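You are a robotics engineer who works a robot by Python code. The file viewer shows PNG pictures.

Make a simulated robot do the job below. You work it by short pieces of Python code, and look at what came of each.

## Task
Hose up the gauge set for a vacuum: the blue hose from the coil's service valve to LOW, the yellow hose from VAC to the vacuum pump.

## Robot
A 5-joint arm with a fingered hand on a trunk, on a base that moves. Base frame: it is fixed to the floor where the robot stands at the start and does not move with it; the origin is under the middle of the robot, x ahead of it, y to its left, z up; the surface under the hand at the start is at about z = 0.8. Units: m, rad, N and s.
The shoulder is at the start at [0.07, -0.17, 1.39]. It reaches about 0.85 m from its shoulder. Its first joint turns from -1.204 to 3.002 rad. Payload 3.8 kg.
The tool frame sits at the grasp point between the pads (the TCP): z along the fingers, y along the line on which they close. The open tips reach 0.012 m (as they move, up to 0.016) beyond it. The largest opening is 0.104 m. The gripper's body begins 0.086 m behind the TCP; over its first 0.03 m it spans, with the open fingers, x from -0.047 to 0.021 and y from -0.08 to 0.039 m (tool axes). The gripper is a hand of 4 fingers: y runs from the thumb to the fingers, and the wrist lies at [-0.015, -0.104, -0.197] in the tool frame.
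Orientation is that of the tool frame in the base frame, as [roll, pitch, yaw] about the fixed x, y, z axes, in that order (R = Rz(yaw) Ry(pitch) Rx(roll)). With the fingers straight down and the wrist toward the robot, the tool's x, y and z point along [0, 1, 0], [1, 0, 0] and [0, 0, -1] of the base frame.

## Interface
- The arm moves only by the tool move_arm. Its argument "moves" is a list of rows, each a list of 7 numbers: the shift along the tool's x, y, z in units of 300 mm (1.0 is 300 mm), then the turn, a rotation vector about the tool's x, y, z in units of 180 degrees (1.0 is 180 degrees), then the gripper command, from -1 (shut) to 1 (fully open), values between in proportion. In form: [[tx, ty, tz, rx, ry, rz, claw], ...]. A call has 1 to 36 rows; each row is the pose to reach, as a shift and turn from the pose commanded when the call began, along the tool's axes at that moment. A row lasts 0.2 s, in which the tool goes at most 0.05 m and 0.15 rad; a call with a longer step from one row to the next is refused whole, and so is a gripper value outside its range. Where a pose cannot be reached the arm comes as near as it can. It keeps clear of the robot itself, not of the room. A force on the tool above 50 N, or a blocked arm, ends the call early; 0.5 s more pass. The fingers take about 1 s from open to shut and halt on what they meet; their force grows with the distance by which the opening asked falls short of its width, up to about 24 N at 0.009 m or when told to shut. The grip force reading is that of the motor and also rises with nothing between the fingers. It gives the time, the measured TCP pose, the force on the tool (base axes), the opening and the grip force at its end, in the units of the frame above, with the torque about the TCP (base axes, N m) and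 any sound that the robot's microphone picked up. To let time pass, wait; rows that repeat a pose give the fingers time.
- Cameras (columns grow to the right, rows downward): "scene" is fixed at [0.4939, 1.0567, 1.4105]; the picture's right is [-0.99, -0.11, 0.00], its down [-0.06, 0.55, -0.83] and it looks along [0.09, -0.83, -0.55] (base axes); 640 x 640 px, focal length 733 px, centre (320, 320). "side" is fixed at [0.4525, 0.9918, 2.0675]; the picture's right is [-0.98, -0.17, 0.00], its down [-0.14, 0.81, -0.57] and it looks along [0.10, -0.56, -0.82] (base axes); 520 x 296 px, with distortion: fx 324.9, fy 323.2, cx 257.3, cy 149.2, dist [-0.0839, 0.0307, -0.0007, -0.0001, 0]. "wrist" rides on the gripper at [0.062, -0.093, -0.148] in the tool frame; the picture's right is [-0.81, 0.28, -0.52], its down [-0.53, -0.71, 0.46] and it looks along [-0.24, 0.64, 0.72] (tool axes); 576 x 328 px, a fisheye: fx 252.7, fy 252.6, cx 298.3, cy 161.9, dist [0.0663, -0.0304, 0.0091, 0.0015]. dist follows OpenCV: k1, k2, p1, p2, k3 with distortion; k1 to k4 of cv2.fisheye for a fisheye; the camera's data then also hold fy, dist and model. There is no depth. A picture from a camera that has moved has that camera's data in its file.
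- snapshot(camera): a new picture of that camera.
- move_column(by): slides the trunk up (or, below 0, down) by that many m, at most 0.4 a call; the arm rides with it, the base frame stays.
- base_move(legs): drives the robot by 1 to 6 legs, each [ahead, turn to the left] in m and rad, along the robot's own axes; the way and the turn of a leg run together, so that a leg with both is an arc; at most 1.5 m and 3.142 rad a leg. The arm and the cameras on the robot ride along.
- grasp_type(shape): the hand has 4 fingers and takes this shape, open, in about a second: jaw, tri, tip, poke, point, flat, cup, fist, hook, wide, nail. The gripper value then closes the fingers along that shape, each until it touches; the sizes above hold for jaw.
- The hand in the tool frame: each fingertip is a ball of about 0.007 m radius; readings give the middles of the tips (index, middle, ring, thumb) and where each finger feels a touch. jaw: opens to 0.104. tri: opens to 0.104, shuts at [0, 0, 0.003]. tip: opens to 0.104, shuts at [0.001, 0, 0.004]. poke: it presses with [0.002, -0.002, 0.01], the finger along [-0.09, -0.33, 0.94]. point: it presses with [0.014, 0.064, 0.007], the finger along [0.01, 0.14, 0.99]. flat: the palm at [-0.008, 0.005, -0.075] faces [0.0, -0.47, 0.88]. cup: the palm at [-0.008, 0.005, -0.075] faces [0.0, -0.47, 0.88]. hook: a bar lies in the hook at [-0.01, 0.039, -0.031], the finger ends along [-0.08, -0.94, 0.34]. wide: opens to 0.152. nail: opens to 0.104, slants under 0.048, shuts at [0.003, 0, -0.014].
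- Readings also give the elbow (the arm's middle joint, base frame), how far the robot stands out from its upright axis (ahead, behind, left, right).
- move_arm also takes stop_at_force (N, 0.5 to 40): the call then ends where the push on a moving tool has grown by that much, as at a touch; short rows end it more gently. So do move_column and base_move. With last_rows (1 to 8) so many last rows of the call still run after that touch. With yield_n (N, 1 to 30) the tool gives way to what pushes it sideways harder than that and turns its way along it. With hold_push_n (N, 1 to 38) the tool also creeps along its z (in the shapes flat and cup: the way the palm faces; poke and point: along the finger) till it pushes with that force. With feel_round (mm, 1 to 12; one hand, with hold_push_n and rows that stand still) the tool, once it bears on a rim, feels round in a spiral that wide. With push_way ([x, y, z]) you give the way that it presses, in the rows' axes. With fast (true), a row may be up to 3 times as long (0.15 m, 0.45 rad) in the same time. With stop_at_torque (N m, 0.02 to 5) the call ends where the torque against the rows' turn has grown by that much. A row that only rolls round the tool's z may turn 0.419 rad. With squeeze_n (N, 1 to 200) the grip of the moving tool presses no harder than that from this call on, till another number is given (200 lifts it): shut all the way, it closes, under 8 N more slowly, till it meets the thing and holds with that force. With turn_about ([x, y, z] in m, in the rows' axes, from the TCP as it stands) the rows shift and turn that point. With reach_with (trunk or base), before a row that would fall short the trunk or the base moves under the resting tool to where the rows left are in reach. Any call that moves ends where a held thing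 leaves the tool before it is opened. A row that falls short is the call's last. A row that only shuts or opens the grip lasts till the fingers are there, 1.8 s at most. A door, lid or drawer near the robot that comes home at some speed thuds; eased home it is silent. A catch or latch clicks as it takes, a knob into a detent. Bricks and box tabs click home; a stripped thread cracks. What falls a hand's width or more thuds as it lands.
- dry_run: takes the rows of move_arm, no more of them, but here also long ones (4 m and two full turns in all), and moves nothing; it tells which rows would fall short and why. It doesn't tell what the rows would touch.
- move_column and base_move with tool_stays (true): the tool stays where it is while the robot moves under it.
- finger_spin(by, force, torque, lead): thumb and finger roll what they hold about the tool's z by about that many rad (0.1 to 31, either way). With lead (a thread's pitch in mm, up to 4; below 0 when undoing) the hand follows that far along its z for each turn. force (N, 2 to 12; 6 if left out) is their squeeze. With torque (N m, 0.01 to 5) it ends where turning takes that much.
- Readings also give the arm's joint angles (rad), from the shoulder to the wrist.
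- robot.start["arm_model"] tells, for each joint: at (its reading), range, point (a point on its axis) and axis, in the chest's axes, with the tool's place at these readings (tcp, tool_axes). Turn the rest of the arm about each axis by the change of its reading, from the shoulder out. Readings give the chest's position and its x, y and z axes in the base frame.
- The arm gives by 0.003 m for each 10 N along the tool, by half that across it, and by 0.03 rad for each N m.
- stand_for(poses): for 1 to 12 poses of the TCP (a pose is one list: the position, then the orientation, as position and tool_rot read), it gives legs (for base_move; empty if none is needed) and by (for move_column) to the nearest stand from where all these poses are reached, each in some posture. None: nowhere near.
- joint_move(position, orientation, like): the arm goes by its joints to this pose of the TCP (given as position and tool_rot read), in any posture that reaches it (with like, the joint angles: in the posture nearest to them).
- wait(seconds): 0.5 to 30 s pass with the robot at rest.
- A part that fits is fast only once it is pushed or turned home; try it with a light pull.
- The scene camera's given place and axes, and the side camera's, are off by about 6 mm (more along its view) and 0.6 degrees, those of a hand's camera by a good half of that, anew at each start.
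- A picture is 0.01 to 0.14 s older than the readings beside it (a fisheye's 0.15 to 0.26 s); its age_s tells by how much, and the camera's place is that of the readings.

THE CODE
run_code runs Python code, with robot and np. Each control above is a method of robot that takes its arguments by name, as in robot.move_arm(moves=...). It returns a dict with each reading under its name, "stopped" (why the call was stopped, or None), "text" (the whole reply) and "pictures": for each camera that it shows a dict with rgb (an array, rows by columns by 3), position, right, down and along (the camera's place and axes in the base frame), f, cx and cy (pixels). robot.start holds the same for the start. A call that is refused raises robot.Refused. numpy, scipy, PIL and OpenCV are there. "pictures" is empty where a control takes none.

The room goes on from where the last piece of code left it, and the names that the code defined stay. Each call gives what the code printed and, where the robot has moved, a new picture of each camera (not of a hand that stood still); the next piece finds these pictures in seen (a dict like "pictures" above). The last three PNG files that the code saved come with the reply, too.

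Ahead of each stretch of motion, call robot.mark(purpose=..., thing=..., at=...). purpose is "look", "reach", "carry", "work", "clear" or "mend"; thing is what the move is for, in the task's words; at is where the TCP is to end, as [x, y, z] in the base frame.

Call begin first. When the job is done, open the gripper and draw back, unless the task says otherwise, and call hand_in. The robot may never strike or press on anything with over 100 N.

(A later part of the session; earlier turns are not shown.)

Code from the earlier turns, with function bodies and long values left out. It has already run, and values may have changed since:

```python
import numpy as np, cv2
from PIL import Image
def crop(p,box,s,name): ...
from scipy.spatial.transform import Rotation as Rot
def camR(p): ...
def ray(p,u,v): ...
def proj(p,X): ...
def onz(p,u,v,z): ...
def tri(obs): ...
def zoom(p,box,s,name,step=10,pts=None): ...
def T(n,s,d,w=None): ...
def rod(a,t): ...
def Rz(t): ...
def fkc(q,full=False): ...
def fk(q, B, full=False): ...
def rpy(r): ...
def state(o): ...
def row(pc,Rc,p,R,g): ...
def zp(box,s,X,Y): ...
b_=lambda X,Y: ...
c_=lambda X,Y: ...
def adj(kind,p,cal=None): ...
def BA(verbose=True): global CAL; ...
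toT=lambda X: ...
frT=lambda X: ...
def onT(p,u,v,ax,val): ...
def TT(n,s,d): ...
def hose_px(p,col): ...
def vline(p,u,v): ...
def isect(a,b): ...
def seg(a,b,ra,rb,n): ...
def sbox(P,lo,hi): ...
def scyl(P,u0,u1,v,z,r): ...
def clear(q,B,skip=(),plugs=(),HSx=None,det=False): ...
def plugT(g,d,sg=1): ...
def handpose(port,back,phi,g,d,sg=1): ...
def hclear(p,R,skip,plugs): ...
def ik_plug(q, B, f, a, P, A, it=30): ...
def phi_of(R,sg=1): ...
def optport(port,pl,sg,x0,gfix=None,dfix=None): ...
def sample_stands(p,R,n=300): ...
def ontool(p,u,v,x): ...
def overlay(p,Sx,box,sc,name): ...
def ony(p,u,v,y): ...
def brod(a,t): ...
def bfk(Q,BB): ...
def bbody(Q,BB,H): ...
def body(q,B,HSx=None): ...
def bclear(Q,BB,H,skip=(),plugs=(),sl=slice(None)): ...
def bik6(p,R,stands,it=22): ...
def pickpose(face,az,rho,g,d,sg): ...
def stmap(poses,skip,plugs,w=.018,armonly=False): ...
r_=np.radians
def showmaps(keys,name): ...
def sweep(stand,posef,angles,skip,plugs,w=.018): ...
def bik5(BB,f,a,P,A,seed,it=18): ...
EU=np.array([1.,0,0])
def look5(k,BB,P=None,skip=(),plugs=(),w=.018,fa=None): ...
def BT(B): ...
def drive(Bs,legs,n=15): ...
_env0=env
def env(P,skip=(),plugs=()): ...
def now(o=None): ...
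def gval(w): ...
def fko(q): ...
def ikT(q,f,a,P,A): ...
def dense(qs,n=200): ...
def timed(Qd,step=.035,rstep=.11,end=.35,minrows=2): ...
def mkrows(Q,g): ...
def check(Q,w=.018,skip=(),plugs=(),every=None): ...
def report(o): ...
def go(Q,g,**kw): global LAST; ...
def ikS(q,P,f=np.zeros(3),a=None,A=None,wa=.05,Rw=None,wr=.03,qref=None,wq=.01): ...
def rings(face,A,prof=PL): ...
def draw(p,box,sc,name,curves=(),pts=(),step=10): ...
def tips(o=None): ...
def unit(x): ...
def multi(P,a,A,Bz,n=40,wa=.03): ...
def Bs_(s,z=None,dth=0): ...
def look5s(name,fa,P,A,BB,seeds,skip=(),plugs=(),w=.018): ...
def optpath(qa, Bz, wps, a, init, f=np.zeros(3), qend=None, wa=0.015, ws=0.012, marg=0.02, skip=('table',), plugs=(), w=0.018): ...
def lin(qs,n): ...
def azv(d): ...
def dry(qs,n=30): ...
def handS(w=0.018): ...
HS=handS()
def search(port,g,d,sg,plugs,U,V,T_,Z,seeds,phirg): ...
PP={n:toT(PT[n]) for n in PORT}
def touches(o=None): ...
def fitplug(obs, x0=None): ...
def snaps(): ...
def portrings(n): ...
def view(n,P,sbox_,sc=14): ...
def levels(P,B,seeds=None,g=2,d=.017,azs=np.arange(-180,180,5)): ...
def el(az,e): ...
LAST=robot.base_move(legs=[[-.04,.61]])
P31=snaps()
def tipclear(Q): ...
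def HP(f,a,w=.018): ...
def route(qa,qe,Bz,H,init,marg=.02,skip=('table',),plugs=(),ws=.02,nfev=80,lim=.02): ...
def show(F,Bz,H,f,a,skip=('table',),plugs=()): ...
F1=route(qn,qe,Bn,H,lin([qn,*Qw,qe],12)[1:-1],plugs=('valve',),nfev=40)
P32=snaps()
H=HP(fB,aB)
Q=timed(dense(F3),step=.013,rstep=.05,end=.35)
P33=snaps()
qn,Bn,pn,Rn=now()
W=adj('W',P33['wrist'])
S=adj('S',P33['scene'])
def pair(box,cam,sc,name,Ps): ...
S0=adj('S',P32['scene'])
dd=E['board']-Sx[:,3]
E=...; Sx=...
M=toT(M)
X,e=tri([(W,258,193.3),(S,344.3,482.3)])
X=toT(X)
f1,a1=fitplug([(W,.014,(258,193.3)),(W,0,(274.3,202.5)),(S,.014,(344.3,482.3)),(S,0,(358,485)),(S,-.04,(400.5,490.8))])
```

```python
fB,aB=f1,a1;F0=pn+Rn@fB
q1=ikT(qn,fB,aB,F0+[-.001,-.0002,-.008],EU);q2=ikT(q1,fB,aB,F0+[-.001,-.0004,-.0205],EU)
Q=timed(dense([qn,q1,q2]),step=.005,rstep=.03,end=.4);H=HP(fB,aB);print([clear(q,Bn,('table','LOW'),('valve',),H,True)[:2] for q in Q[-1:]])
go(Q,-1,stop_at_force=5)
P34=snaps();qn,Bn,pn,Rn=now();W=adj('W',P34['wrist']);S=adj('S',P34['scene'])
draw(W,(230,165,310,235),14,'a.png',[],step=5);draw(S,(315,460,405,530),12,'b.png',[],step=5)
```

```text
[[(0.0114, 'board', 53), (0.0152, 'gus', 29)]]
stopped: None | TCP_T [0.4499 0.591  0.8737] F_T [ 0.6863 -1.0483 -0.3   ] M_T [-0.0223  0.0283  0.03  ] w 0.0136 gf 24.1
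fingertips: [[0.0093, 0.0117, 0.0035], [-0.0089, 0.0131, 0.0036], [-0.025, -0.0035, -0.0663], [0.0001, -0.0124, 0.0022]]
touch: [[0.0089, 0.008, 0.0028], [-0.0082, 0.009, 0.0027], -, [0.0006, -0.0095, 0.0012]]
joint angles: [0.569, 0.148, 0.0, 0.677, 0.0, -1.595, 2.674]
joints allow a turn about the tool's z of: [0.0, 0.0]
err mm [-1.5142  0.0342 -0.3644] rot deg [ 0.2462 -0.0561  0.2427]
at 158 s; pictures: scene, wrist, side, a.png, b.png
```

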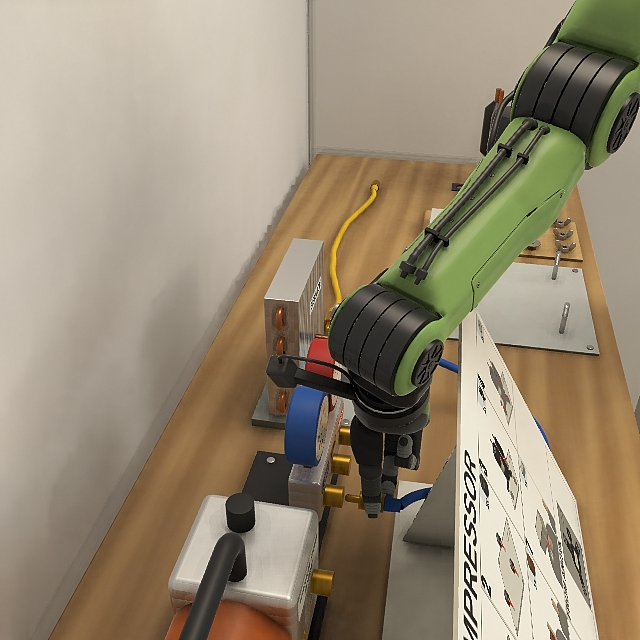

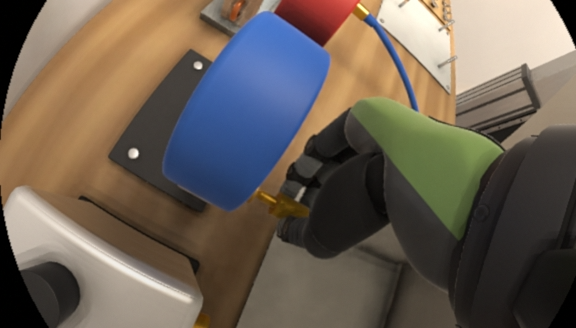

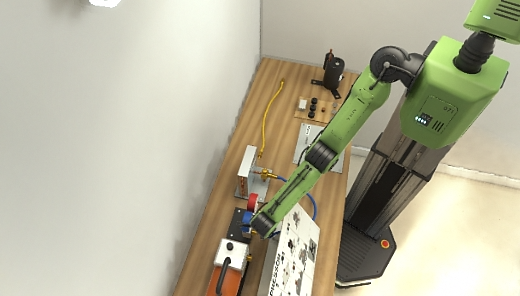

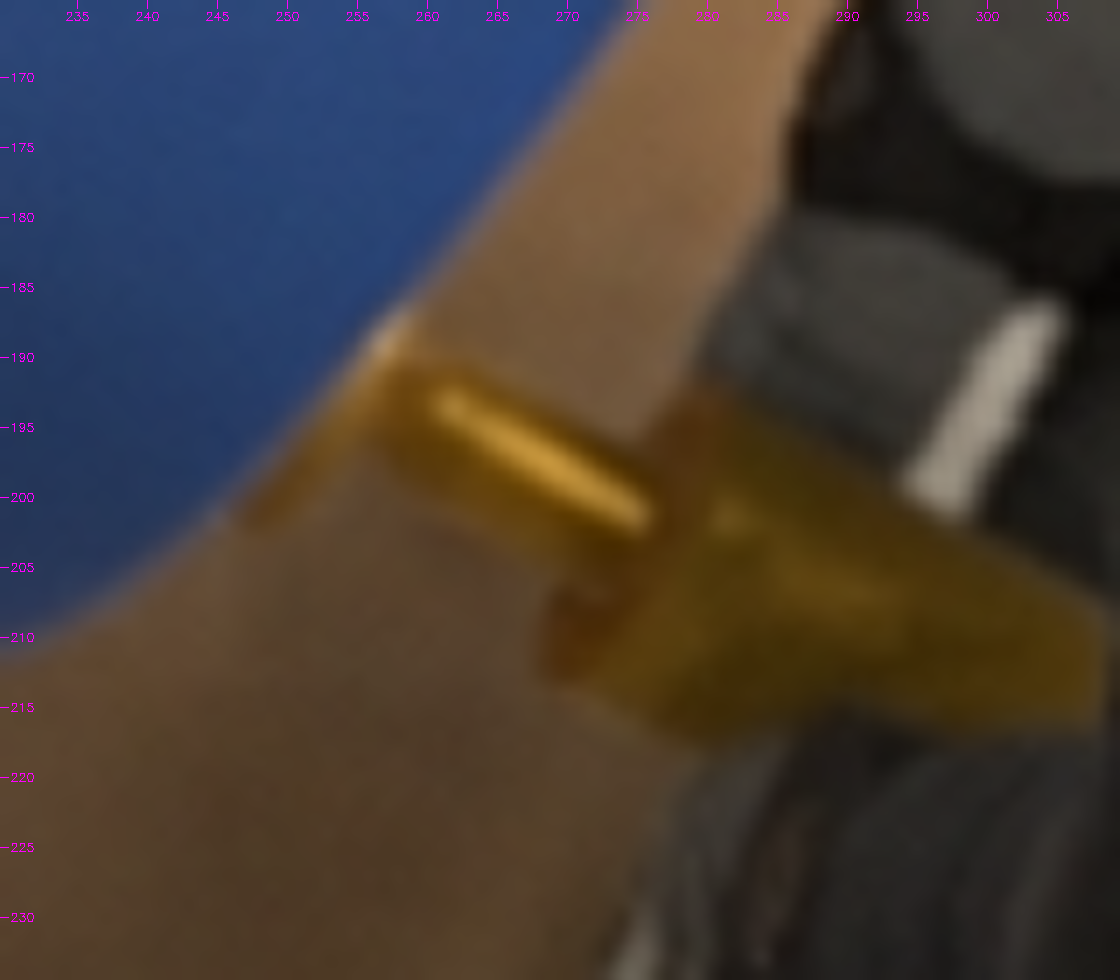

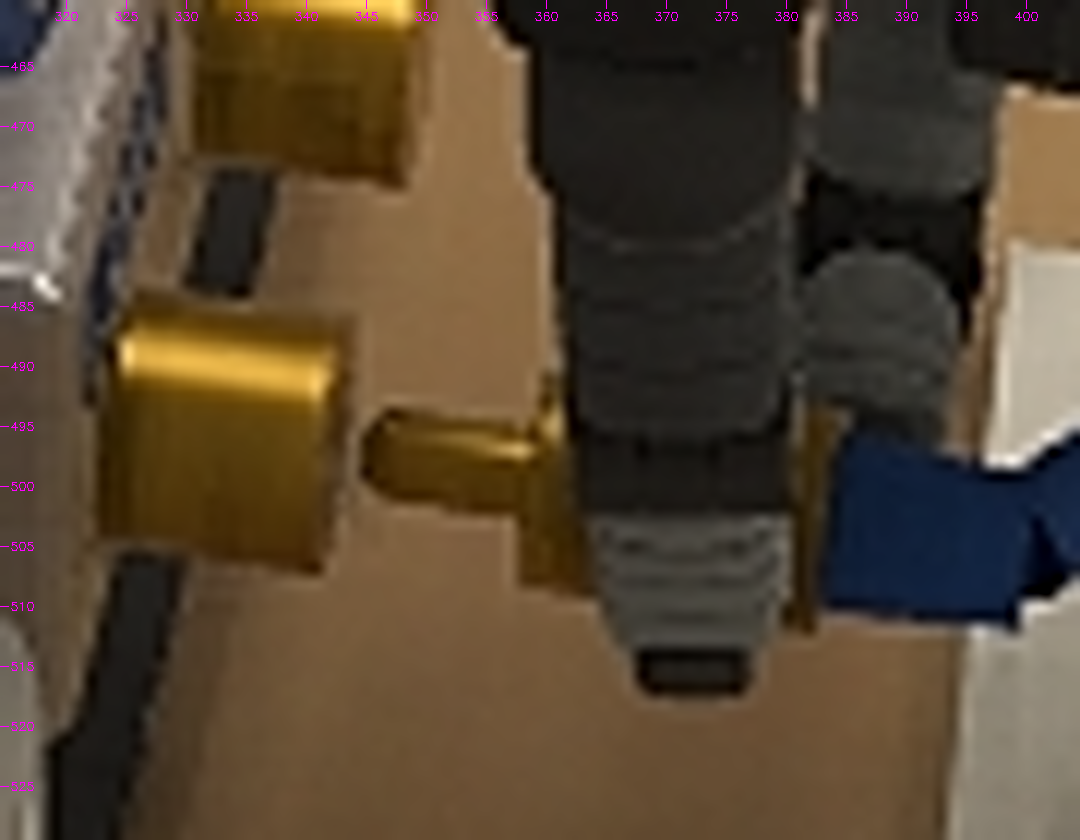

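```python
F0=pn+Rn@fB;A0=Rn@aB;FB0=toT(LAST['force'])
q1=ikT(qn,fB,aB,F0+[.0105,0,0],A0)
robot.mark(purpose='work',thing='blue hose into LOW',at=[float(x) for x in frT(pn+[.017,0,0])])
go(timed(dense([qn,q1]),step=.003,end=.5),-1,stop_at_force=6)
if LAST['stopped'] is None:
    qn,Bn,pn,Rn=now();A0=Rn@aB
    q1=ikT(qn,np.zeros(3),aB,pn+EU*.007-Rn[:,1]*.001,A0);q2=ikT(qn,np.zeros(3),aB,pn+EU*.016-Rn[:,1]*.003,Rot.from_rotvec(Rn[:,2]*r_(1.5)).apply(A0))
    go(timed(dense([qn,q1,q2]),step=.0025,end=.6),-1,stop_at_force=20)
P35=snaps();qn,Bn,pn,Rn=now();W=adj('W',P35['wrist']);S=adj('S',P35['scene'])
draw(W,(230,165,320,245),12,'a.png',[],step=5);draw(S,(315,460,405,530),12,'b.png',[],step=5)
```

```text
stopped: None | TCP_T [0.4579 0.5913 0.8736] F_T [-4.0742 -1.7323 -1.8   ] M_T [-0.0024  0.0299 -0.04  ] w 0.0137 gf 24.0
fingertips: [[0.0091, 0.0132, 0.0039], [-0.0089, 0.0131, 0.0036], [-0.025, -0.0035, -0.0663], [0.0001, -0.0124, 0.0022]]
touch: [[0.0088, 0.0084, 0.0033], [-0.0093, 0.0082, 0.0021], -, [0.001, -0.0088, 0.0023]]
joint angles: [0.602, 0.159, 0.0, 0.607, 0.0, -1.564, 2.662]
joints allow a turn about the tool's z of: [0.0, 0.0]
err mm [-2.501   0.3261 -0.0979] rot deg [0.0047 0.015  0.1836]
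stopped: None | TCP_T [0.468  0.5913 0.8727] F_T [-12.9329  -3.8496  -1.8   ] M_T [-0.0239  0.0482 -0.04  ] w 0.0139 gf 23.8
fingertips: [[0.0091, 0.0132, 0.0039], [-0.0093, 0.0143, 0.003], [-0.025, -0.0035, -0.0663], [-0.0015, -0.0133, 0.0023]]
touch: [[0.0081, 0.0092, 0.0027], [-0.0093, 0.0102, 0.0033], -, [-0.0008, -0.0084, 0.0023]]
joint angles: [0.733, 0.173, 0.0, 0.339, 0.0, -1.452, 2.658]
joints allow a turn about the tool's z of: [0.0, 0.0]
heard: snap
err mm [-6.0302 -2.8682 -1.7215] rot deg [-0.6652  0.3526 -0.1628]
at 161 s; pictures: scene, wrist, side, a.png, b.png
```

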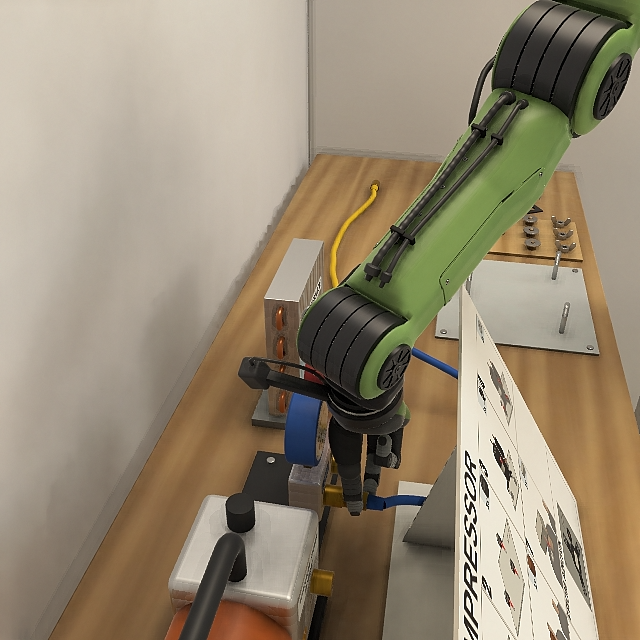

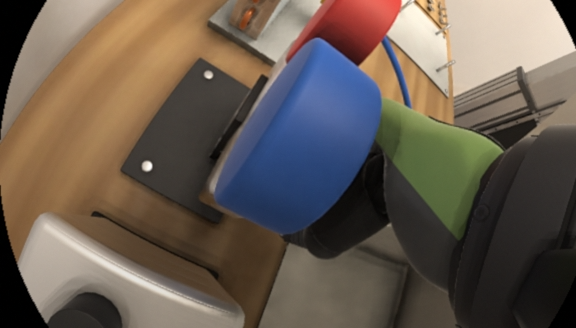

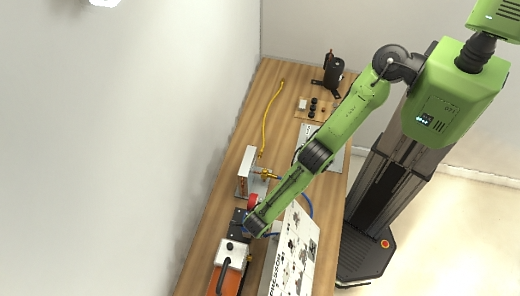

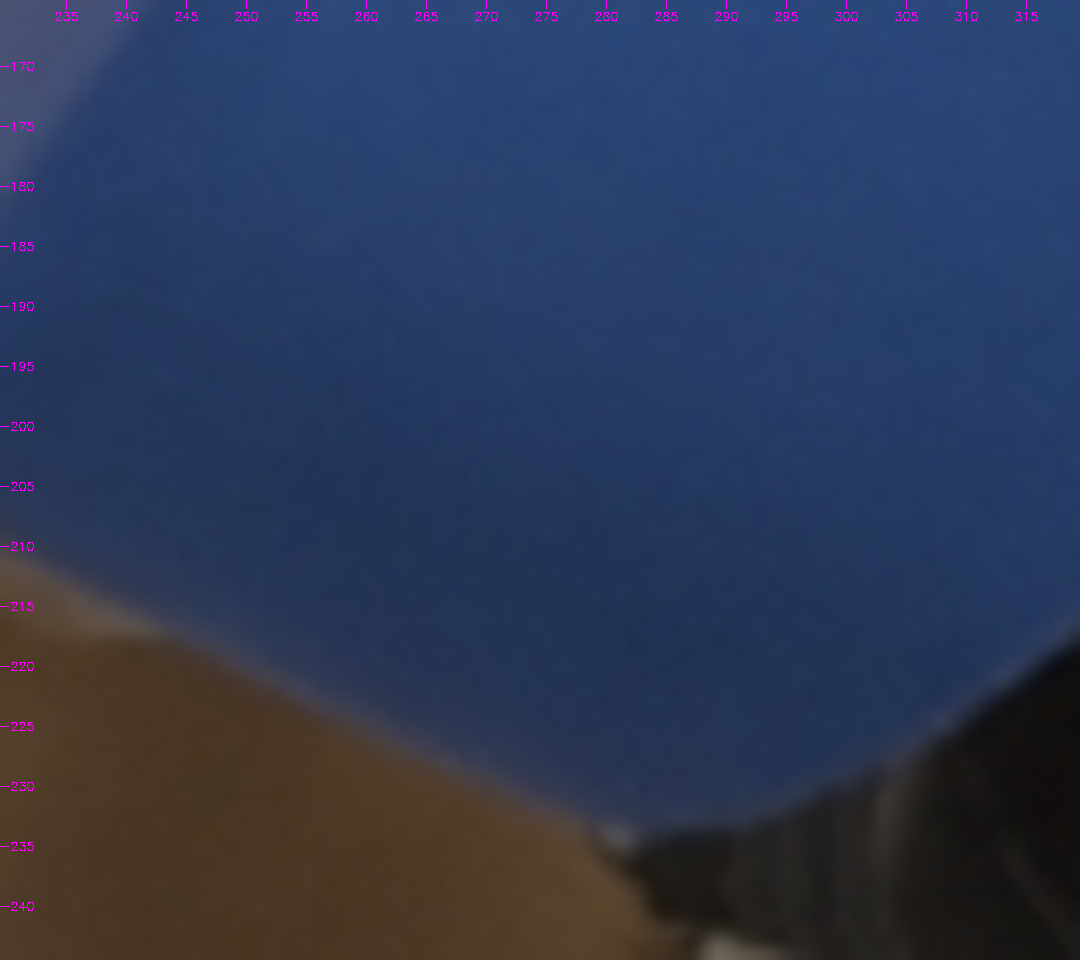

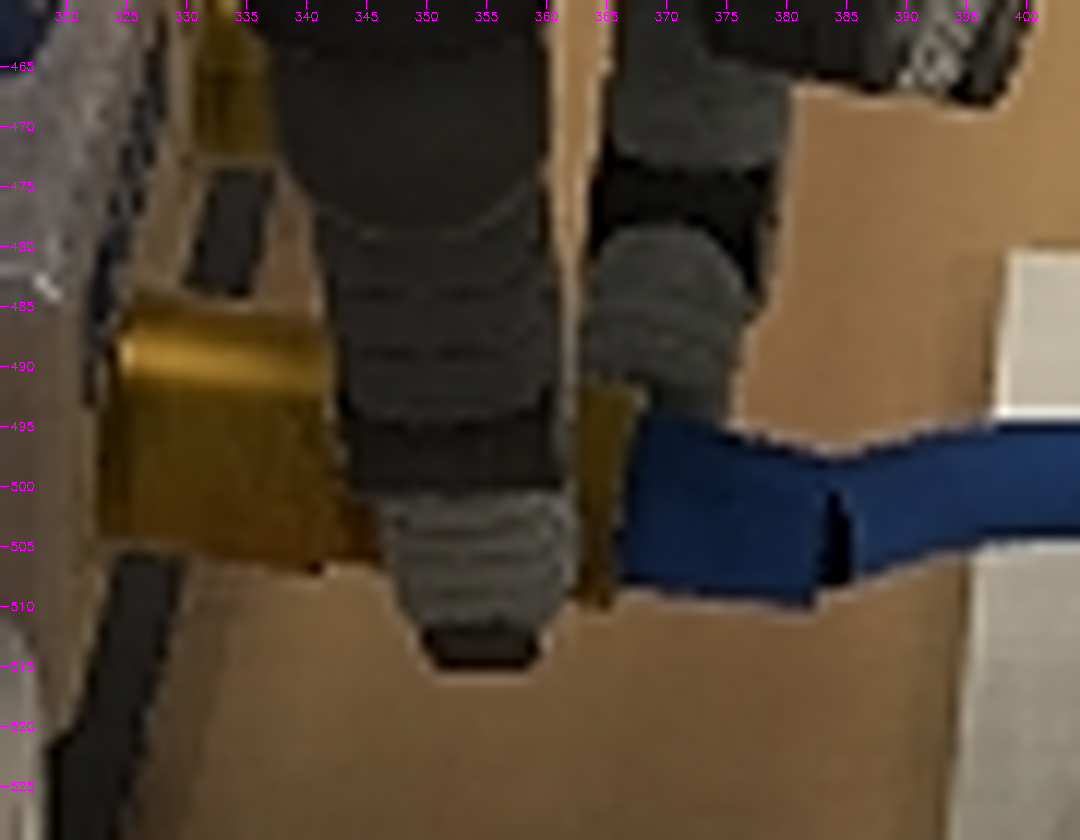

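```python
q1=ikT(qn,np.zeros(3),aB,pn+[-.0115,-.002,-.0012],Rn@aB)
robot.mark(purpose='work',thing='blue hose: light pull on the LOW plug',at=[float(x) for x in frT(pn-EU*.002)])
Q=timed(dense([qn,q1]),step=.003,rstep=.02);Q=np.vstack([Q,Q[-1:]]);go(Q,-1)
P36=snaps();draw(adj('S',P36['scene']),(315,460,405,530),12,'b.png',[],step=5)
```

```text
stopped: None | TCP_T [0.467  0.5904 0.8739] F_T [ 0.6026 -1.2557 -1.    ] M_T [-0.0008  0.01    0.06  ] w 0.0138 gf 23.4
fingertips: [[0.0091, 0.0132, 0.0039], [-0.0093, 0.0143, 0.003], [-0.025, -0.0035, -0.0663], [0.0007, -0.0132, 0.0025]]
touch: [[0.0089, 0.0093, 0.003], [-0.0082, 0.0102, 0.0033], -, [0.001, -0.0084, 0.0017]]
joint angles: [0.667, 0.168, 0.0, 0.48, 0.0, -1.517, 2.672]
joints allow a turn about the tool's z of: [0.0, 0.0]
err mm [10.4758  1.0147  2.4   ] rot deg [ 0.8256 -0.5569 -0.0822]
at 162 s; pictures: scene, wrist, side, b.png
```

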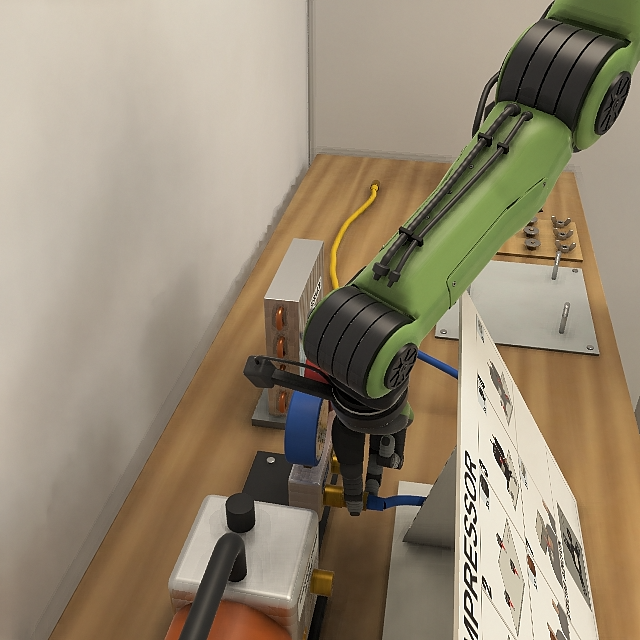

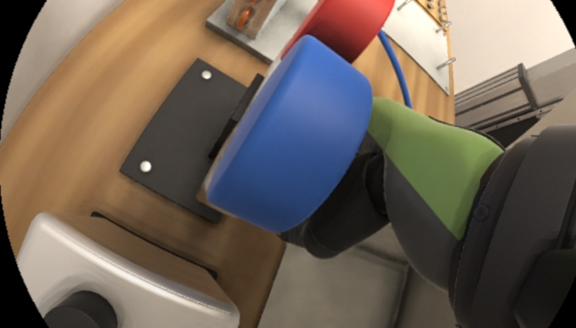

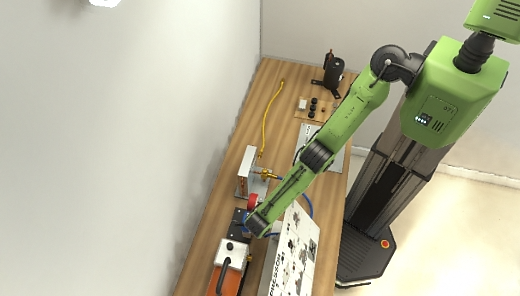

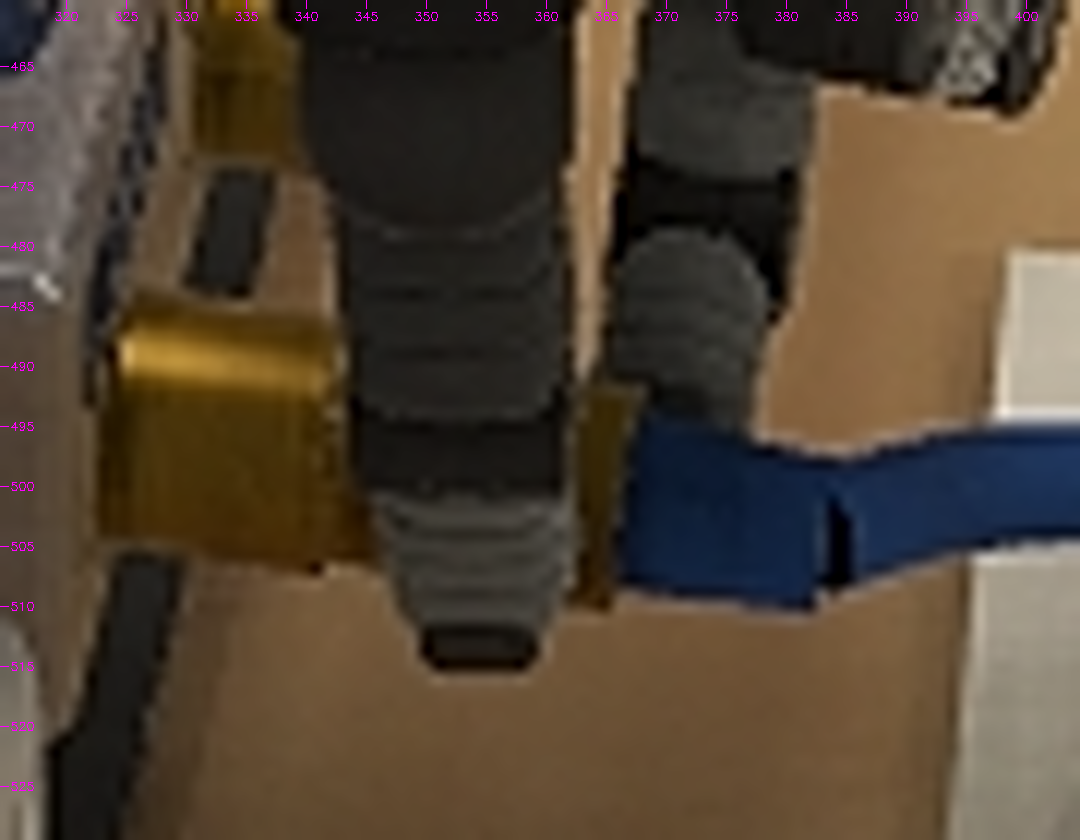

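```python
pair((370,455,470,640),'scene',5,'a.png',[P32,P36])
zoom(P36['scene'],(315,290,355,345),18,'b.png',5);zoom(P31['wrist'],(215,140,295,195),13,'c.png',5)
```

```text
at 162 s; pictures: a.png, b.png, c.png
```

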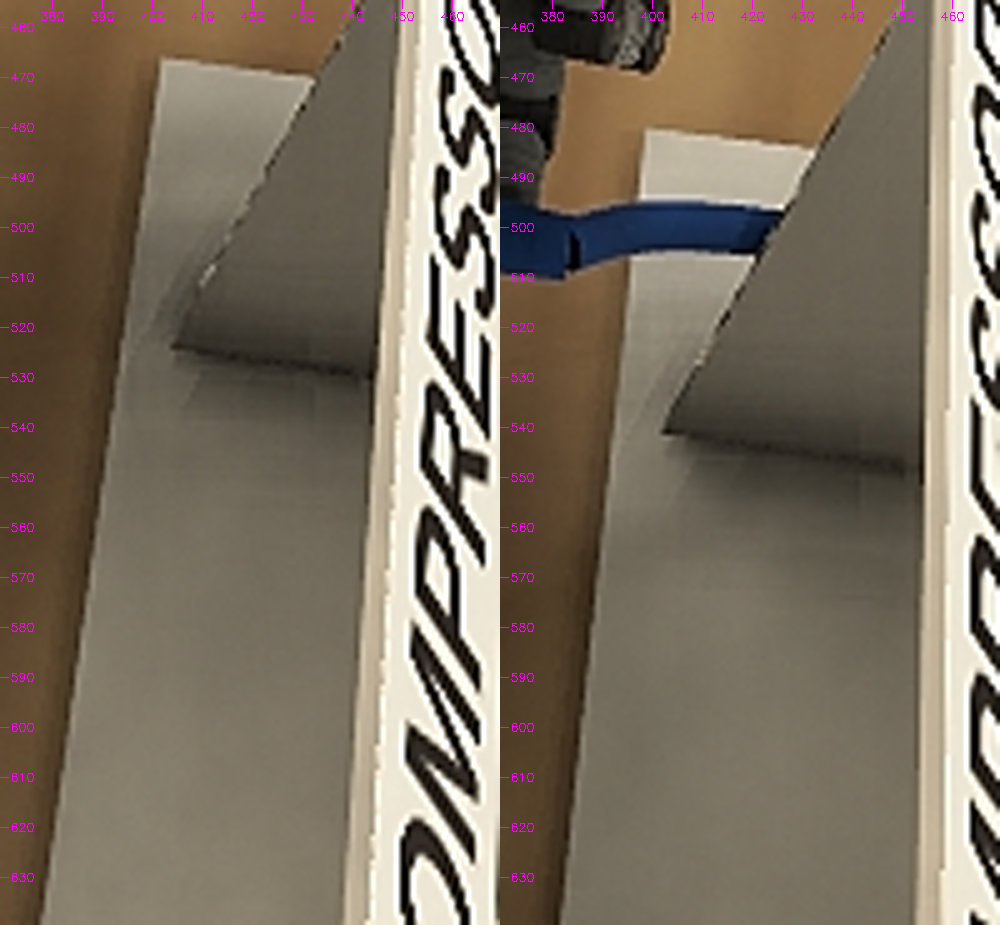

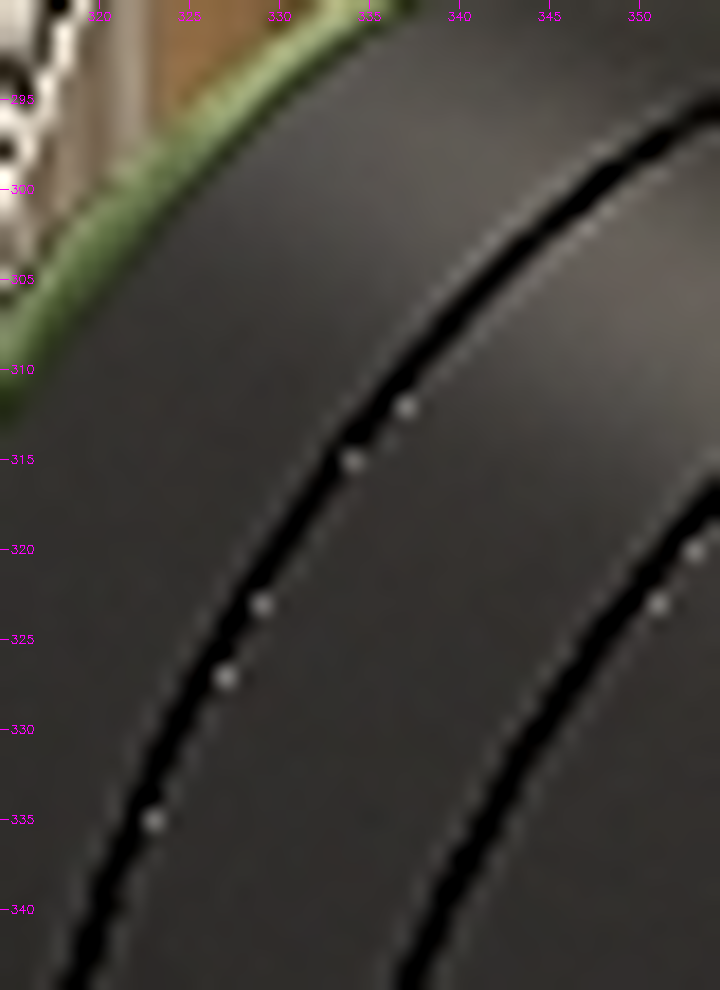

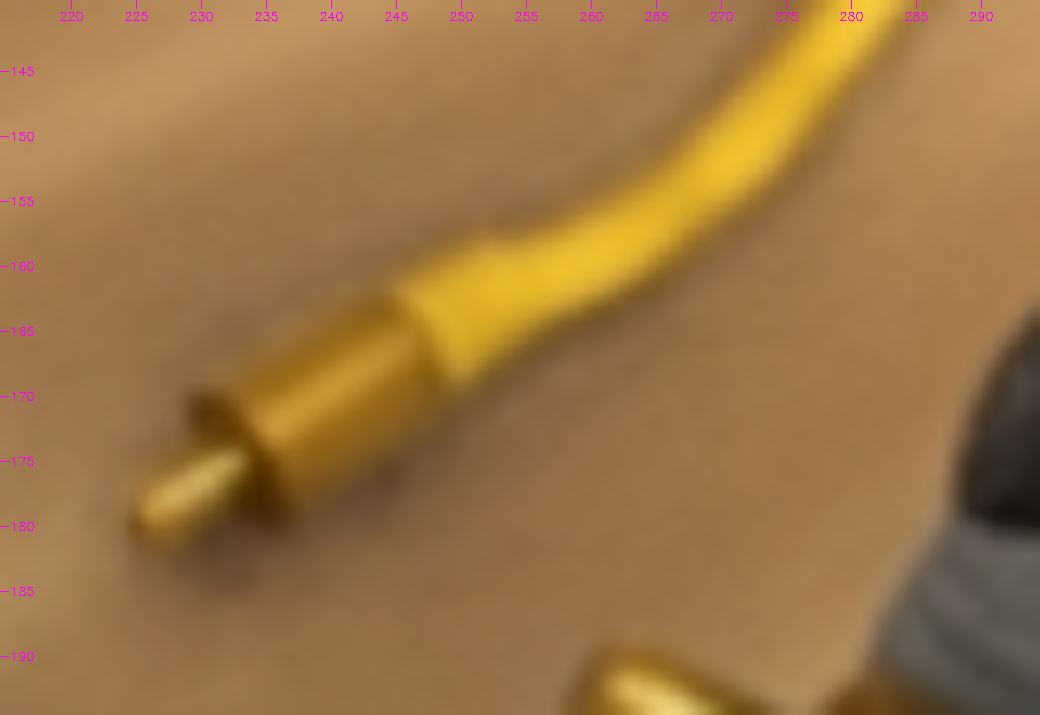

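```python
S0=adj('S',P32['scene']);S=adj('S',P36['scene'])
a0=np.array([onT(S0,*uv,2,.8075)[:2] for uv in [(401.5,466.3),(377.5,639),(403.5,524)]]);a1=np.array([onT(S,*uv,2,.8075)[:2] for uv in [(398.7,480.2),(381.7,639),(402,541)]]);print(a0,a1)
ang=lambda d:np.degrees(np.arctan2(d[1],d[0]));print(ang(a0[1]-a0[0]),ang(a1[1]-a1[0]))
BRD=dict(c0=a0[0],c1=a1[0],al=r_(ang(a1[1]-a1[0])-ang(a0[1]-a0[0])))
def env(P,skip=(),plugs=()):
    E=_env0(P+[0,.0035,0],skip,plugs)
    c,s=np.cos(BRD['al']),np.sin(BRD['al']);Pb=P.copy();Pb[:,:2]=(P[:,:2]-BRD['c1'])@np.array([[c,-s],[s,c]])+BRD['c0']
    Eb=_env0(Pb+[0,.0035,0],skip,plugs)
    for k in ('board','foot','gus'):
        if k in E:E[k]=Eb[k]
    return E
W1=adj('W',P31['wrist']);pc=[onT(W1,*uv,2,.809) for uv in [(225.5,180),(233.5,174.5),(247.5,165.5)]];print(np.round(pc,4),ang(pc[0]-pc[2]))
FC=np.array([.566,.203,.809]);qn,Bn,pn,Rn=now()
for g in (0,3):
  for az in (80,90,100):
    f,a=plugT(r_(g),.016,1);Q,ok,roll,sv=bik5(np.array([Bn]),f,a,FC,azv(az),[-.4,.6,1.2,-.4,1.6],30);print(g,az,ok,np.round(roll,1),np.round(Q,2),np.round(sv,3),clear(Q[0],Bn,('table',),('valve',),handS(.032),True)[:2])
for s in (0,-.0165):
    Q,ok,roll,sv=bik5(np.array([Bn]),fB,aB,PP['VAC']+[s,.002,.001],EU,[.45,.15,.87,-1.6,2.57],30);print(ok,np.round(roll,1),np.round(Q,2),np.round(sv,3),clear(Q[0],Bn,('table','VAC'),('valve','LOW'),HS,True))
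```

```text
[[0.4307 0.4725]
 [0.43   0.6933]
 [0.4201 0.5565]] [[0.4316 0.4948]
 [0.4263 0.6926]
 [0.4194 0.5791]]
90.18796064507329 91.54398813959563
[[0.5681 0.2163 0.809 ]
 [0.5685 0.2014 0.809 ]
 [0.5686 0.1747 0.809 ]] 90.76874745645743
0 80 [ True] [4.5] [[-0.52  0.66  1.21 -0.66  1.69]] [0.1] [(0.0487, 'coil', 34), (0.0572, 'cplate', 0)]
0 90 [ True] [4.4] [[-0.54  0.68  1.18 -0.52  1.56]] [0.093] [(0.0485, 'coil', 8), (0.053, 'cplate', 1)]
0 100 [ True] [3.8] [[-0.55  0.69  1.15 -0.38  1.43]] [0.086] [(0.0423, 'coil', 8), (0.0476, 'cplate', 1)]
3 80 [ True] [4.2] [[-0.49  0.65  1.21 -0.72  1.64]] [0.103] [(0.0428, 'coil', 34), (0.0561, 'vbody', 45)]
3 90 [ True] [4.4] [[-0.52  0.67  1.19 -0.59  1.51]] [0.097] [(0.044, 'coil', 8), (0.0523, 'cplate', 1)]
3 100 [ True] [4.1] [[-0.54  0.68  1.16 -0.45  1.38]] [0.09] [(0.0378, 'coil', 8), (0.047, 'cplate', 1)]
[ True] [11.8] [[ 0.52  0.2   0.73 -1.67  2.65]] [0.043] [(0.006, 'pHIGH', 1), (0.0091, 'pLOW', 18), (0.0114, 'g1', 33), (0.0129, 'g2', 35)]
[ True] [12.3] [[ 0.47  0.18  0.83 -1.71  2.67]] [0.048] [(0.0092, 'pLOW', 18), (0.0111, 'board', 49), (0.018, 'pHIGH', 2), (0.0276, 'g1', 34)]
at 162 s; pictures: none, as the robot has not moved
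```

```python
FC=np.array([.5675,.202,.809]);fP,aP=plugT(r_(1.5),.016,1)
for dz in (0,-.04,-.08,-.12):
    B=Bn+[0,0,dz,0];Q,ok,roll,sv=bik5(np.array([B]),fP,aP,FC,azv(91),[-.4,.6,1.2,-.4,1.6],30);print(dz,ok,np.round(roll,1),np.round(Q,2),np.round(sv,3),clear(Q[0],B,('table',),('valve',),handS(.032),True)[:3])
```

```text
0 [ True] [4.3] [[-0.53  0.68  1.18 -0.54  1.52]] [0.094] [(0.0466, 'coil', 8), (0.0531, 'cplate', 1), (0.0714, 'vbody', 45)]
-0.04 [ True] [3.2] [[-0.67  0.78  1.39 -0.64  1.66]] [0.101] [(0.0466, 'coil', 8), (0.0532, 'cplate', 1), (0.071, 'vbody', 45)]
-0.08 [ True] [2.3] [[-0.8   0.9   1.57 -0.73  1.82]] [0.09] [(0.0467, 'coil', 8), (0.0533, 'cplate', 1), (0.0707, 'vbody', 45)]
-0.12 [ True] [1.8] [[-0.97  1.09  1.72 -0.8   2.05]] [0.06] [(0.0467, 'coil', 8), (0.0533, 'cplate', 1), (0.0706, 'vbody', 45)]
at 162 s; pictures: none, as the robot has not moved
```

```python
for L in (-.06,-.03,0,.03,.06,.1):
    for t in (-.3,-.15,0,.1,.2):
        B=drive(Bn,[(L,t)])[-1];col=B[0]-.06*np.cos(B[3])+.14*np.sin(B[3])
        Qp,okp,rollp,svp=bik5(np.array([B]),fP,aP,FC,azv(91),[-.4,.6,1.2,-.4,1.6],30)
        Q,ok,roll,sv=bik5(np.array([B]),fB,aB,PP['VAC']+[-.0165,.002,.001],EU,[.45,.15,.87,-1.6,2.57],30)
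        print(L,t,np.round(B,3),'col %.3f'%col,'pick',okp[0],np.round(rollp[0],1),np.round(Qp[0],2),'| VAC',ok[0],np.round(roll[0],1),round(sv[0],3),clear(Q[0],B,('table','VAC','LOW'),('valve',),HS,True)[0])
```

```text
-0.06 -0.3 [-0.031  0.194  1.478  0.865] col 0.037 pick True 4.1 [-0.03  0.47  1.04 -0.66  0.93] | VAC True 34.9 0.023 (0.0131, 'pHIGH', 5)
-0.06 -0.15 [-0.027  0.191  1.478  1.015] col 0.060 pick True 3.1 [-0.2   0.56  1.1  -0.64  1.18] | VAC True 26.6 0.025 (0.0151, 'pHIGH', 3)
-0.06 0 [-0.023  0.189  1.478  1.165] col 0.082 pick True 2.9 [-0.37  0.64  1.12 -0.6   1.42] | VAC True 17.4 0.015 (0.0133, 'board', 49)
-0.06 0.1 [-0.02   0.188  1.478  1.265] col 0.095 pick True 3.1 [-0.48  0.68  1.13 -0.58  1.58] | VAC False 16.1 0.006 (0.0103, 'g1', 8)
-0.06 0.2 [-0.017  0.187  1.478  1.365] col 0.107 pick True 3.6 [-0.59  0.7   1.12 -0.54  1.74] | VAC False 12.6 0.01 (0.0123, 'pumpb', 9)
-0.03 -0.3 [-0.015  0.219  1.478  0.865] col 0.052 pick True 3.7 [-0.12  0.5   1.12 -0.65  0.99] | VAC True 34.8 0.052 (0.0131, 'pHIGH', 5)
-0.03 -0.15 [-0.013  0.218  1.478  1.015] col 0.074 pick True 3.2 [-0.29  0.59  1.15 -0.62  1.23] | VAC True 25.4 0.046 (0.0153, 'pHIGH', 3)
-0.03 0 [-0.011  0.217  1.478  1.165] col 0.094 pick True 3.5 [-0.45  0.66  1.16 -0.57  1.47] | VAC True 14.5 0.036 (0.0121, 'board', 49)
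-0.03 0.1 [-0.01   0.216  1.478  1.265] col 0.106 pick True 4.0 [-0.56  0.69  1.15 -0.54  1.63] | VAC True 7.4 0.026 (0.009, 'board', 49)
-0.03 0.2 [-0.008  0.216  1.478  1.365] col 0.116 pick True 4.8 [-0.66  0.71  1.12 -0.49  1.77] | VAC False 3.2 0.012 (0.008, 'board', 49)
0 -0.3 [0.001 0.244 1.478 0.865] col 0.068 pick True 3.5 [-0.22  0.52  1.18 -0.63  1.04] | VAC True 34.5 0.068 (0.0114, 'board', 53)
0 -0.15 [0.001 0.244 1.478 1.015] col 0.088 pick True 3.6 [-0.37  0.61  1.19 -0.59  1.28] | VAC True 24.3 0.059 (0.0143, 'board', 53)
0 0 [0.001 0.244 1.478 1.165] col 0.106 pick True 4.3 [-0.53  0.68  1.18 -0.54  1.52] | VAC True 12.3 0.048 (0.0111, 'board', 49)
0 0.1 [0.001 0.244 1.478 1.265] col 0.116 pick True 5.1 [-0.63  0.7   1.16 -0.49  1.67] | VAC True 4.0 0.038 (0.0079, 'board', 49)
0 0.2 [0.001 0.244 1.478 1.365] col 0.125 pick True 6.1 [-0.72  0.71  1.12 -0.43  1.81] | VAC True -2.9 0.027 (0.0064, 'board', 53)
0.03 -0.3 [0.016 0.27  1.478 0.865] col 0.084 pick True 3.6 [-0.3   0.55  1.23 -0.61  1.09] | VAC True 34.0 0.078 (0.009, 'board', 53)
0.03 -0.15 [0.014 0.271 1.478 1.015] col 0.102 pick True 4.1 [-0.45  0.63  1.22 -0.56  1.33] | VAC True 23.3 0.068 (0.0111, 'board', 54)
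0.03 0 [0.012 0.272 1.478 1.165] col 0.117 pick True 5.3 [-0.6   0.69  1.19 -0.49  1.57] | VAC True 10.4 0.056 (0.0098, 'board', 53)
0.03 0.1 [0.011 0.273 1.478 1.265] col 0.126 pick True 6.3 [-0.69  0.71  1.15 -0.44  1.71] | VAC True 1.2 0.047 (0.0054, 'board', 53)
0.03 0.2 [0.01  0.273 1.478 1.365] col 0.134 pick True 7.6 [-0.77  0.71  1.1  -0.37  1.83] | VAC True -7.0 0.036 (0.0014, 'board', 53)
0.06 -0.3 [0.032 0.295 1.478 0.865] col 0.100 pick True 4.0 [-0.38  0.58  1.26 -0.58  1.14] | VAC True 33.5 0.084 (0.0073, 'board', 53)
0.06 -0.15 [0.028 0.298 1.478 1.015] col 0.116 pick True 4.9 [-0.53  0.65  1.24 -0.52  1.38] | VAC True 22.3 0.073 (0.0073, 'board', 54)
0.06 0 [0.024 0.3   1.478 1.165] col 0.129 pick True 6.4 [-0.67  0.7   1.19 -0.44  1.6 ] | VAC True 8.6 0.061 (0.0049, 'board', 54)
0.06 0.1 [0.022 0.301 1.478 1.265] col 0.137 pick True 7.7 [-0.75  0.71  1.14 -0.38  1.74] | VAC True -1.3 0.053 (0.0003, 'board', 54)
0.06 0.2 [0.019 0.302 1.478 1.365] col 0.143 pick True 9.0 [-0.81  0.7   1.07 -0.3   1.85] | VAC True -10.6 0.042 (-0.0052, 'board', 54)
0.1 -0.3 [0.053 0.329 1.478 0.865] col 0.121 pick True 4.7 [-0.48  0.61  1.29 -0.53  1.21] | VAC True 32.7 0.088 (0.0061, 'board', 53)
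0.1 -0.15 [0.047 0.333 1.478 1.015] col 0.134 pick True 6.2 [-0.62  0.68  1.25 -0.46  1.44] | VAC True 21.0 0.078 (0.004, 'board', 54)
0.1 0 [0.04  0.336 1.478 1.165] col 0.145 pick True 8.1 [-0.74  0.71  1.17 -0.36  1.64] | VAC True 6.2 0.067 (-0.0, 'board', 54)
0.1 0.1 [0.035 0.338 1.478 1.265] col 0.151 pick True 9.5 [-0.81  0.71  1.1  -0.29  1.76] | VAC False -2.9 0.058 (-0.0062, 'board', 54)
0.1 0.2 [0.031 0.34  1.478 1.365] col 0.155 pick True 10.8 [-0.86  0.69  1.02 -0.2   1.86] | VAC False -12.4 0.048 (-0.0142, 'board', 54)
at 162 s; pictures: none, as the robot has not moved
```

```python
for P in ([.53,.19,.809],[.50,.18,.809],[.47,.2,.809]):
    for az in (20,30,40,50):
        Q,ok,roll,sv=bik5(np.array([Bn]),fP,aP,np.array(P),azv(az),[-.4,.6,1.2,-1,2.],30);print(P,az,ok,np.round(roll,1),np.round(Q,2),clear(Q[0],Bn,('table',),('valve',),HS,True)[:2])
Ho=handS(.027)
q1=ikT(qn,np.zeros(3),aB,pn+[-.001,.0015,0],Rn@aB)
q2=ikT(q1,np.zeros(3),aB,pn+[-.005,.001,.016],Rn@aB)
q3=ikT(q2,np.zeros(3),aB,pn+[-.008,-.003,.036],Rn@aB)
qh=ikT(np.array([-.55,.7,1.3,-.6,1.55]),fP,aP,FC+[-.004,-.003,.055],azv(88))
for q in (q1,q2,q3,qh):print(np.round(q,2),clear(q,Bn,('table',),('valve','LOW'),Ho,True))
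init=lin([q3,F1[10],F1[9],F1[8],F1[6],F1[3],F1[0],[-.7,.75,1.8,-1.2,2.1],qh],14)[1:-1]
F4=route(q3,qh,Bn,Ho,init,plugs=('valve','LOW'),marg=.024,nfev=40);show(F4,Bn,Ho,np.zeros(3),aB,plugs=('valve','LOW'))
```

```text
[0.53, 0.19, 0.809] 20 [ True] [-6.2] [[-0.24  0.5   1.13 -1.46  2.36]] [(0.0017, 'coil', 45), (0.031, 'vbody', 45)]
[0.53, 0.19, 0.809] 30 [ True] [-2.6] [[-0.34  0.53  1.23 -1.34  2.26]] [(0.0195, 'coil', 45), (0.0365, 'vbody', 45)]
[0.53, 0.19, 0.809] 40 [ True] [0.4] [[-0.42  0.55  1.29 -1.22  2.17]] [(0.035, 'coil', 45), (0.0427, 'vbody', 45)]
[0.53, 0.19, 0.809] 50 [ True] [2.7] [[-0.48  0.58  1.32 -1.09  2.06]] [(0.0488, 'coil', 45), (0.0491, 'vbody', 45)]
[0.5, 0.18, 0.809] 20 [ True] [-5.5] [[-0.33  0.48  1.24 -1.48  2.4 ]] [(0.031, 'vbody', 45), (0.0311, 'coil', 45)]
[0.5, 0.18, 0.809] 30 [ True] [-1.4] [[-0.43  0.51  1.33 -1.36  2.31]] [(0.0406, 'vbody', 45), (0.0478, 'coil', 45)]
[0.5, 0.18, 0.809] 40 [ True] [1.9] [[-0.5   0.53  1.37 -1.22  2.21]] [(0.0515, 'vbody', 45), (0.0623, 'coil', 45)]
[0.5, 0.18, 0.809] 50 [ True] [4.5] [[-0.56  0.56  1.4  -1.09  2.1 ]] [(0.063, 'vbody', 45), (0.072, 'cplate', 18)]
[0.47, 0.2, 0.809] 20 [ True] [-2.3] [[-0.37  0.44  1.34 -1.51  2.42]] [(0.0326, 'studs', 30), (0.0394, 'vbody', 45)]
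[0.47, 0.2, 0.809] 30 [ True] [1.8] [[-0.45  0.47  1.42 -1.38  2.32]] [(0.0364, 'studs', 30), (0.0518, 'vbody', 45)]
[0.47, 0.2, 0.809] 40 [ True] [5.] [[-0.52  0.49  1.45 -1.25  2.21]] [(0.0409, 'studs', 31), (0.0614, 'cplate', 18)]
[0.47, 0.2, 0.809] 50 [ True] [7.3] [[-0.57  0.52  1.47 -1.13  2.09]] [(0.0472, 'studs', 31), (0.0644, 'cplate', 18)]
[ 0.67  0.17  0.48 -1.51  2.67] [(0.0004, 'pLOW', 9), (0.0036, 'pVAC', 2), (0.0124, 'g2', 35), (0.0154, 'g1', 8)]
[ 0.61  0.16  0.65 -1.64  2.68] [(0.0039, 'pLOW', 9), (0.013, 'pVAC', 1), (0.018, 'g2', 34), (0.0194, 'g1', 8)]
[ 0.56  0.17  0.8  -1.76  2.68] [(0.0215, 'pLOW', 9), (0.0226, 'g1', 8), (0.0255, 'pVAC', 0), (0.0257, 'g2', 7)]
[-0.73  0.82  1.48 -0.72  1.76] [(0.0539, 'coil', 33), (0.0791, 'cplate', 0), (0.1025, 'studs', 73), (0.1174, 'vbody', 23)]
   [0.458 0.585 0.911] [ 0.56  0.17  0.8  -1.76  2.68] a [ 1.   -0.02 -0.  ] z [-0.02  0.23 -0.97] [(0.0215, 'pLOW', 9), (0.0226, 'g1', 8)]
   [0.454 0.56  0.91 ] [ 0.48  0.18  0.94 -1.83  2.63] a [ 1.    0.03 -0.01] z [-0.04  0.21 -0.98] [(0.0222, 'pVAC', 0), (0.0229, 'board', 42)]
   [0.453 0.529 0.909] [ 0.38  0.21  1.08 -1.89  2.58] a [ 1.    0.08 -0.02] z [-0.06  0.19 -0.98] [(0.0204, 'board', 42), (0.0218, 'g1', 8)]
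   [0.459 0.495 0.911] [ 0.28  0.25  1.22 -1.92  2.51] a [ 0.99  0.15 -0.01] z [-0.06  0.17 -0.98] [(0.0206, 'board', 43), (0.0216, 'g1', 6)]
   [0.47  0.46  0.916] [ 0.17  0.3   1.36 -1.93  2.44] a [0.97 0.24 0.02] z [-0.04  0.15 -0.99] [(0.0222, 'g1', 23), (0.0228, 'board', 43)]
   [0.481 0.424 0.924] [ 0.06  0.36  1.5  -1.93  2.36] a [0.94 0.34 0.05] z [-0.02  0.14 -0.99] [(0.0303, 'board', 43), (0.0321, 'g1', 20)]
   [0.491 0.39  0.934] [-0.05  0.43  1.63 -1.9   2.28] a [0.89 0.46 0.07] z [-0.    0.12 -0.99] [(0.0306, 'vbody', 10), (0.038, 'coil', 6)]
   [0.498 0.357 0.94 ] [-0.17  0.5   1.73 -1.86  2.2 ] a [0.81 0.58 0.08] z [ 0.    0.08 -1.  ] [(0.0233, 'vbody', 9), (0.0292, 'coil', 5)]
   [0.499 0.32  0.937] [-0.3   0.55  1.79 -1.77  2.12] a [0.71 0.7  0.05] z [-0.    0.04 -1.  ] [(0.0213, 'vbody', 0), (0.0246, 'coil', 6)]
   [0.494 0.28  0.918] [-0.43  0.59  1.79 -1.64  2.04] a [ 0.61  0.79 -0.  ] z [-0.03 -0.01 -1.  ] [(0.0216, 'vbody', 18), (0.025, 'coil', 7)]
   [0.497 0.245 0.896] [-0.53  0.63  1.75 -1.45  1.97] a [ 0.48  0.88 -0.04] z [-0.06 -0.04 -1.  ] [(0.0222, 'coil', 8), (0.0491, 'vbody', 19)]
   [0.515 0.218 0.88 ] [-0.61  0.69  1.67 -1.22  1.9 ] a [ 0.33  0.94 -0.04] z [-0.06 -0.05 -1.  ] [(0.0285, 'coil', 8), (0.0664, 'cplate', 18)]
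   [0.539 0.197 0.87 ] [-0.68  0.75  1.58 -0.98  1.83] a [ 0.16  0.99 -0.02] z [-0.05 -0.04 -1.  ] [(0.0387, 'coil', 33), (0.0709, 'cplate', 0)]
   [0.563 0.18  0.868] [-0.73  0.82  1.48 -0.72  1.76] a [-0.03  1.    0.  ] z [-0.05 -0.03 -1.  ] [(0.0539, 'coil', 33), (0.0791, 'cplate', 0)]
min 0.01733694263887386
at 162 s; pictures: none, as the robot has not moved
```

```python
qp=ikT(qn,np.zeros(3),aB,pn+[-.004,0,0],Rn@aB)
q1=ikT(qn,np.zeros(3),aB,pn+[-.001,.001,0],Rn@aB)
robot.mark(purpose='clear',thing='blue hose at LOW',at=[float(x) for x in frT(fko(q3)[0])])
go(np.array([qp,qp]),-1);pull=toT(LAST['force'])
qn,Bn,pn,Rn=now()
q1=ikT(qn,np.zeros(3),aB,pn+[.002,.001,0],Rn@aB);q2=ikT(q1,np.zeros(3),aB,pn+[-.002,.001,.016],Rn@aB);q3=ikT(q2,np.zeros(3),aB,pn+[-.005,-.003,.036],Rn@aB)
Q=np.vstack([q1,q1,timed(dense([q1,q2,q3]),step=.012,end=.5)]);go(Q,np.r_[-1,np.full(len(Q)-1,gval(.025))])
qn,Bn,pn,Rn=now();print(pn,fko(F4[0])[0])
robot.mark(purpose='reach',thing='near plug of the yellow hose',at=[float(x) for x in frT(FC+[0,-.016,.003])])
Q=timed(dense(np.vstack([qn,F4[1:]])),step=.03,rstep=.11,end=.35);print(len(Q))
go(Q,np.where(np.arange(len(Q))<len(Q)-6,gval(.025),gval(.030)))
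P37=snaps();zoom(P37['wrist'],(190,140,370,300),6,'a.png');zoom(P37['scene'],(300,280,380,350),12,'b.png',5)
```

```text
stopped: None | TCP_T [0.4636 0.591  0.8723] F_T [ 5.2039 -1.0862 -1.1   ] M_T [-0.0283 -0.0223  0.04  ] w 0.0135 gf 23.6
fingertips: [[0.0105, 0.0129, 0.0029], [-0.0082, 0.0129, 0.0027], [-0.025, -0.0035, -0.0663], [0.0026, -0.0124, 0.0024]]
touch: [[0.0094, 0.009, 0.0027], [-0.0067, 0.0089, 0.0025], -, [0.0031, -0.0089, 0.0018]]
joint angles: [0.646, 0.164, 0.0, 0.524, 0.0, -1.536, 2.679]
joints allow a turn about the tool's z of: [0.0, 0.0]
err mm [ 0.6385  0.6325 -1.6001] rot deg [-0.0041 -0.1144 -0.    ]
stopped: None | TCP_T [0.4562 0.5899 0.9102] F_T [-0.1398  0.4904 -0.8   ] M_T [-0.0415  0.0167  0.05  ] w 0.0249 gf 0.0
fingertips: [[0.009, 0.0207, 0.0038], [-0.0088, 0.0201, 0.0041], [-0.0252, -0.0075, -0.0565], [0.0005, -0.0208, 0.0027]]
joint angles: [0.565, 0.162, 0.0, 0.801, 0.0, -1.763, 2.688]
joints allow a turn about the tool's z of: [0.0, 0.0]
err mm [-2.4357  1.9001  1.9   ] rot deg [-0.05    0.0895  0.008 ]
[0.4562 0.5899 0.9102] [0.4589 0.5884 0.9108]
20
stopped: None | TCP_T [0.5623 0.1827 0.8702] F_T [-0.6141  0.1512 -0.7   ] M_T [ 0.0092  0.0108 -0.01  ] w 0.0293 gf 0.2
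fingertips: [[0.0097, 0.0218, 0.0038], [-0.0086, 0.0217, 0.0043], [-0.0252, -0.0075, -0.0565], [-0.0006, -0.0228, 0.0037]]
joint angles: [-0.738, 0.826, 0.0, 1.489, 0.0, -0.723, 1.766]
joints allow a turn about the tool's z of: [0.0, -0.175]
err mm [-1.535  -1.5354  1.4816] rot deg [-0.0881  0.142   0.2613]
at 171 s; pictures: scene, wrist, side, a.png, b.png
```

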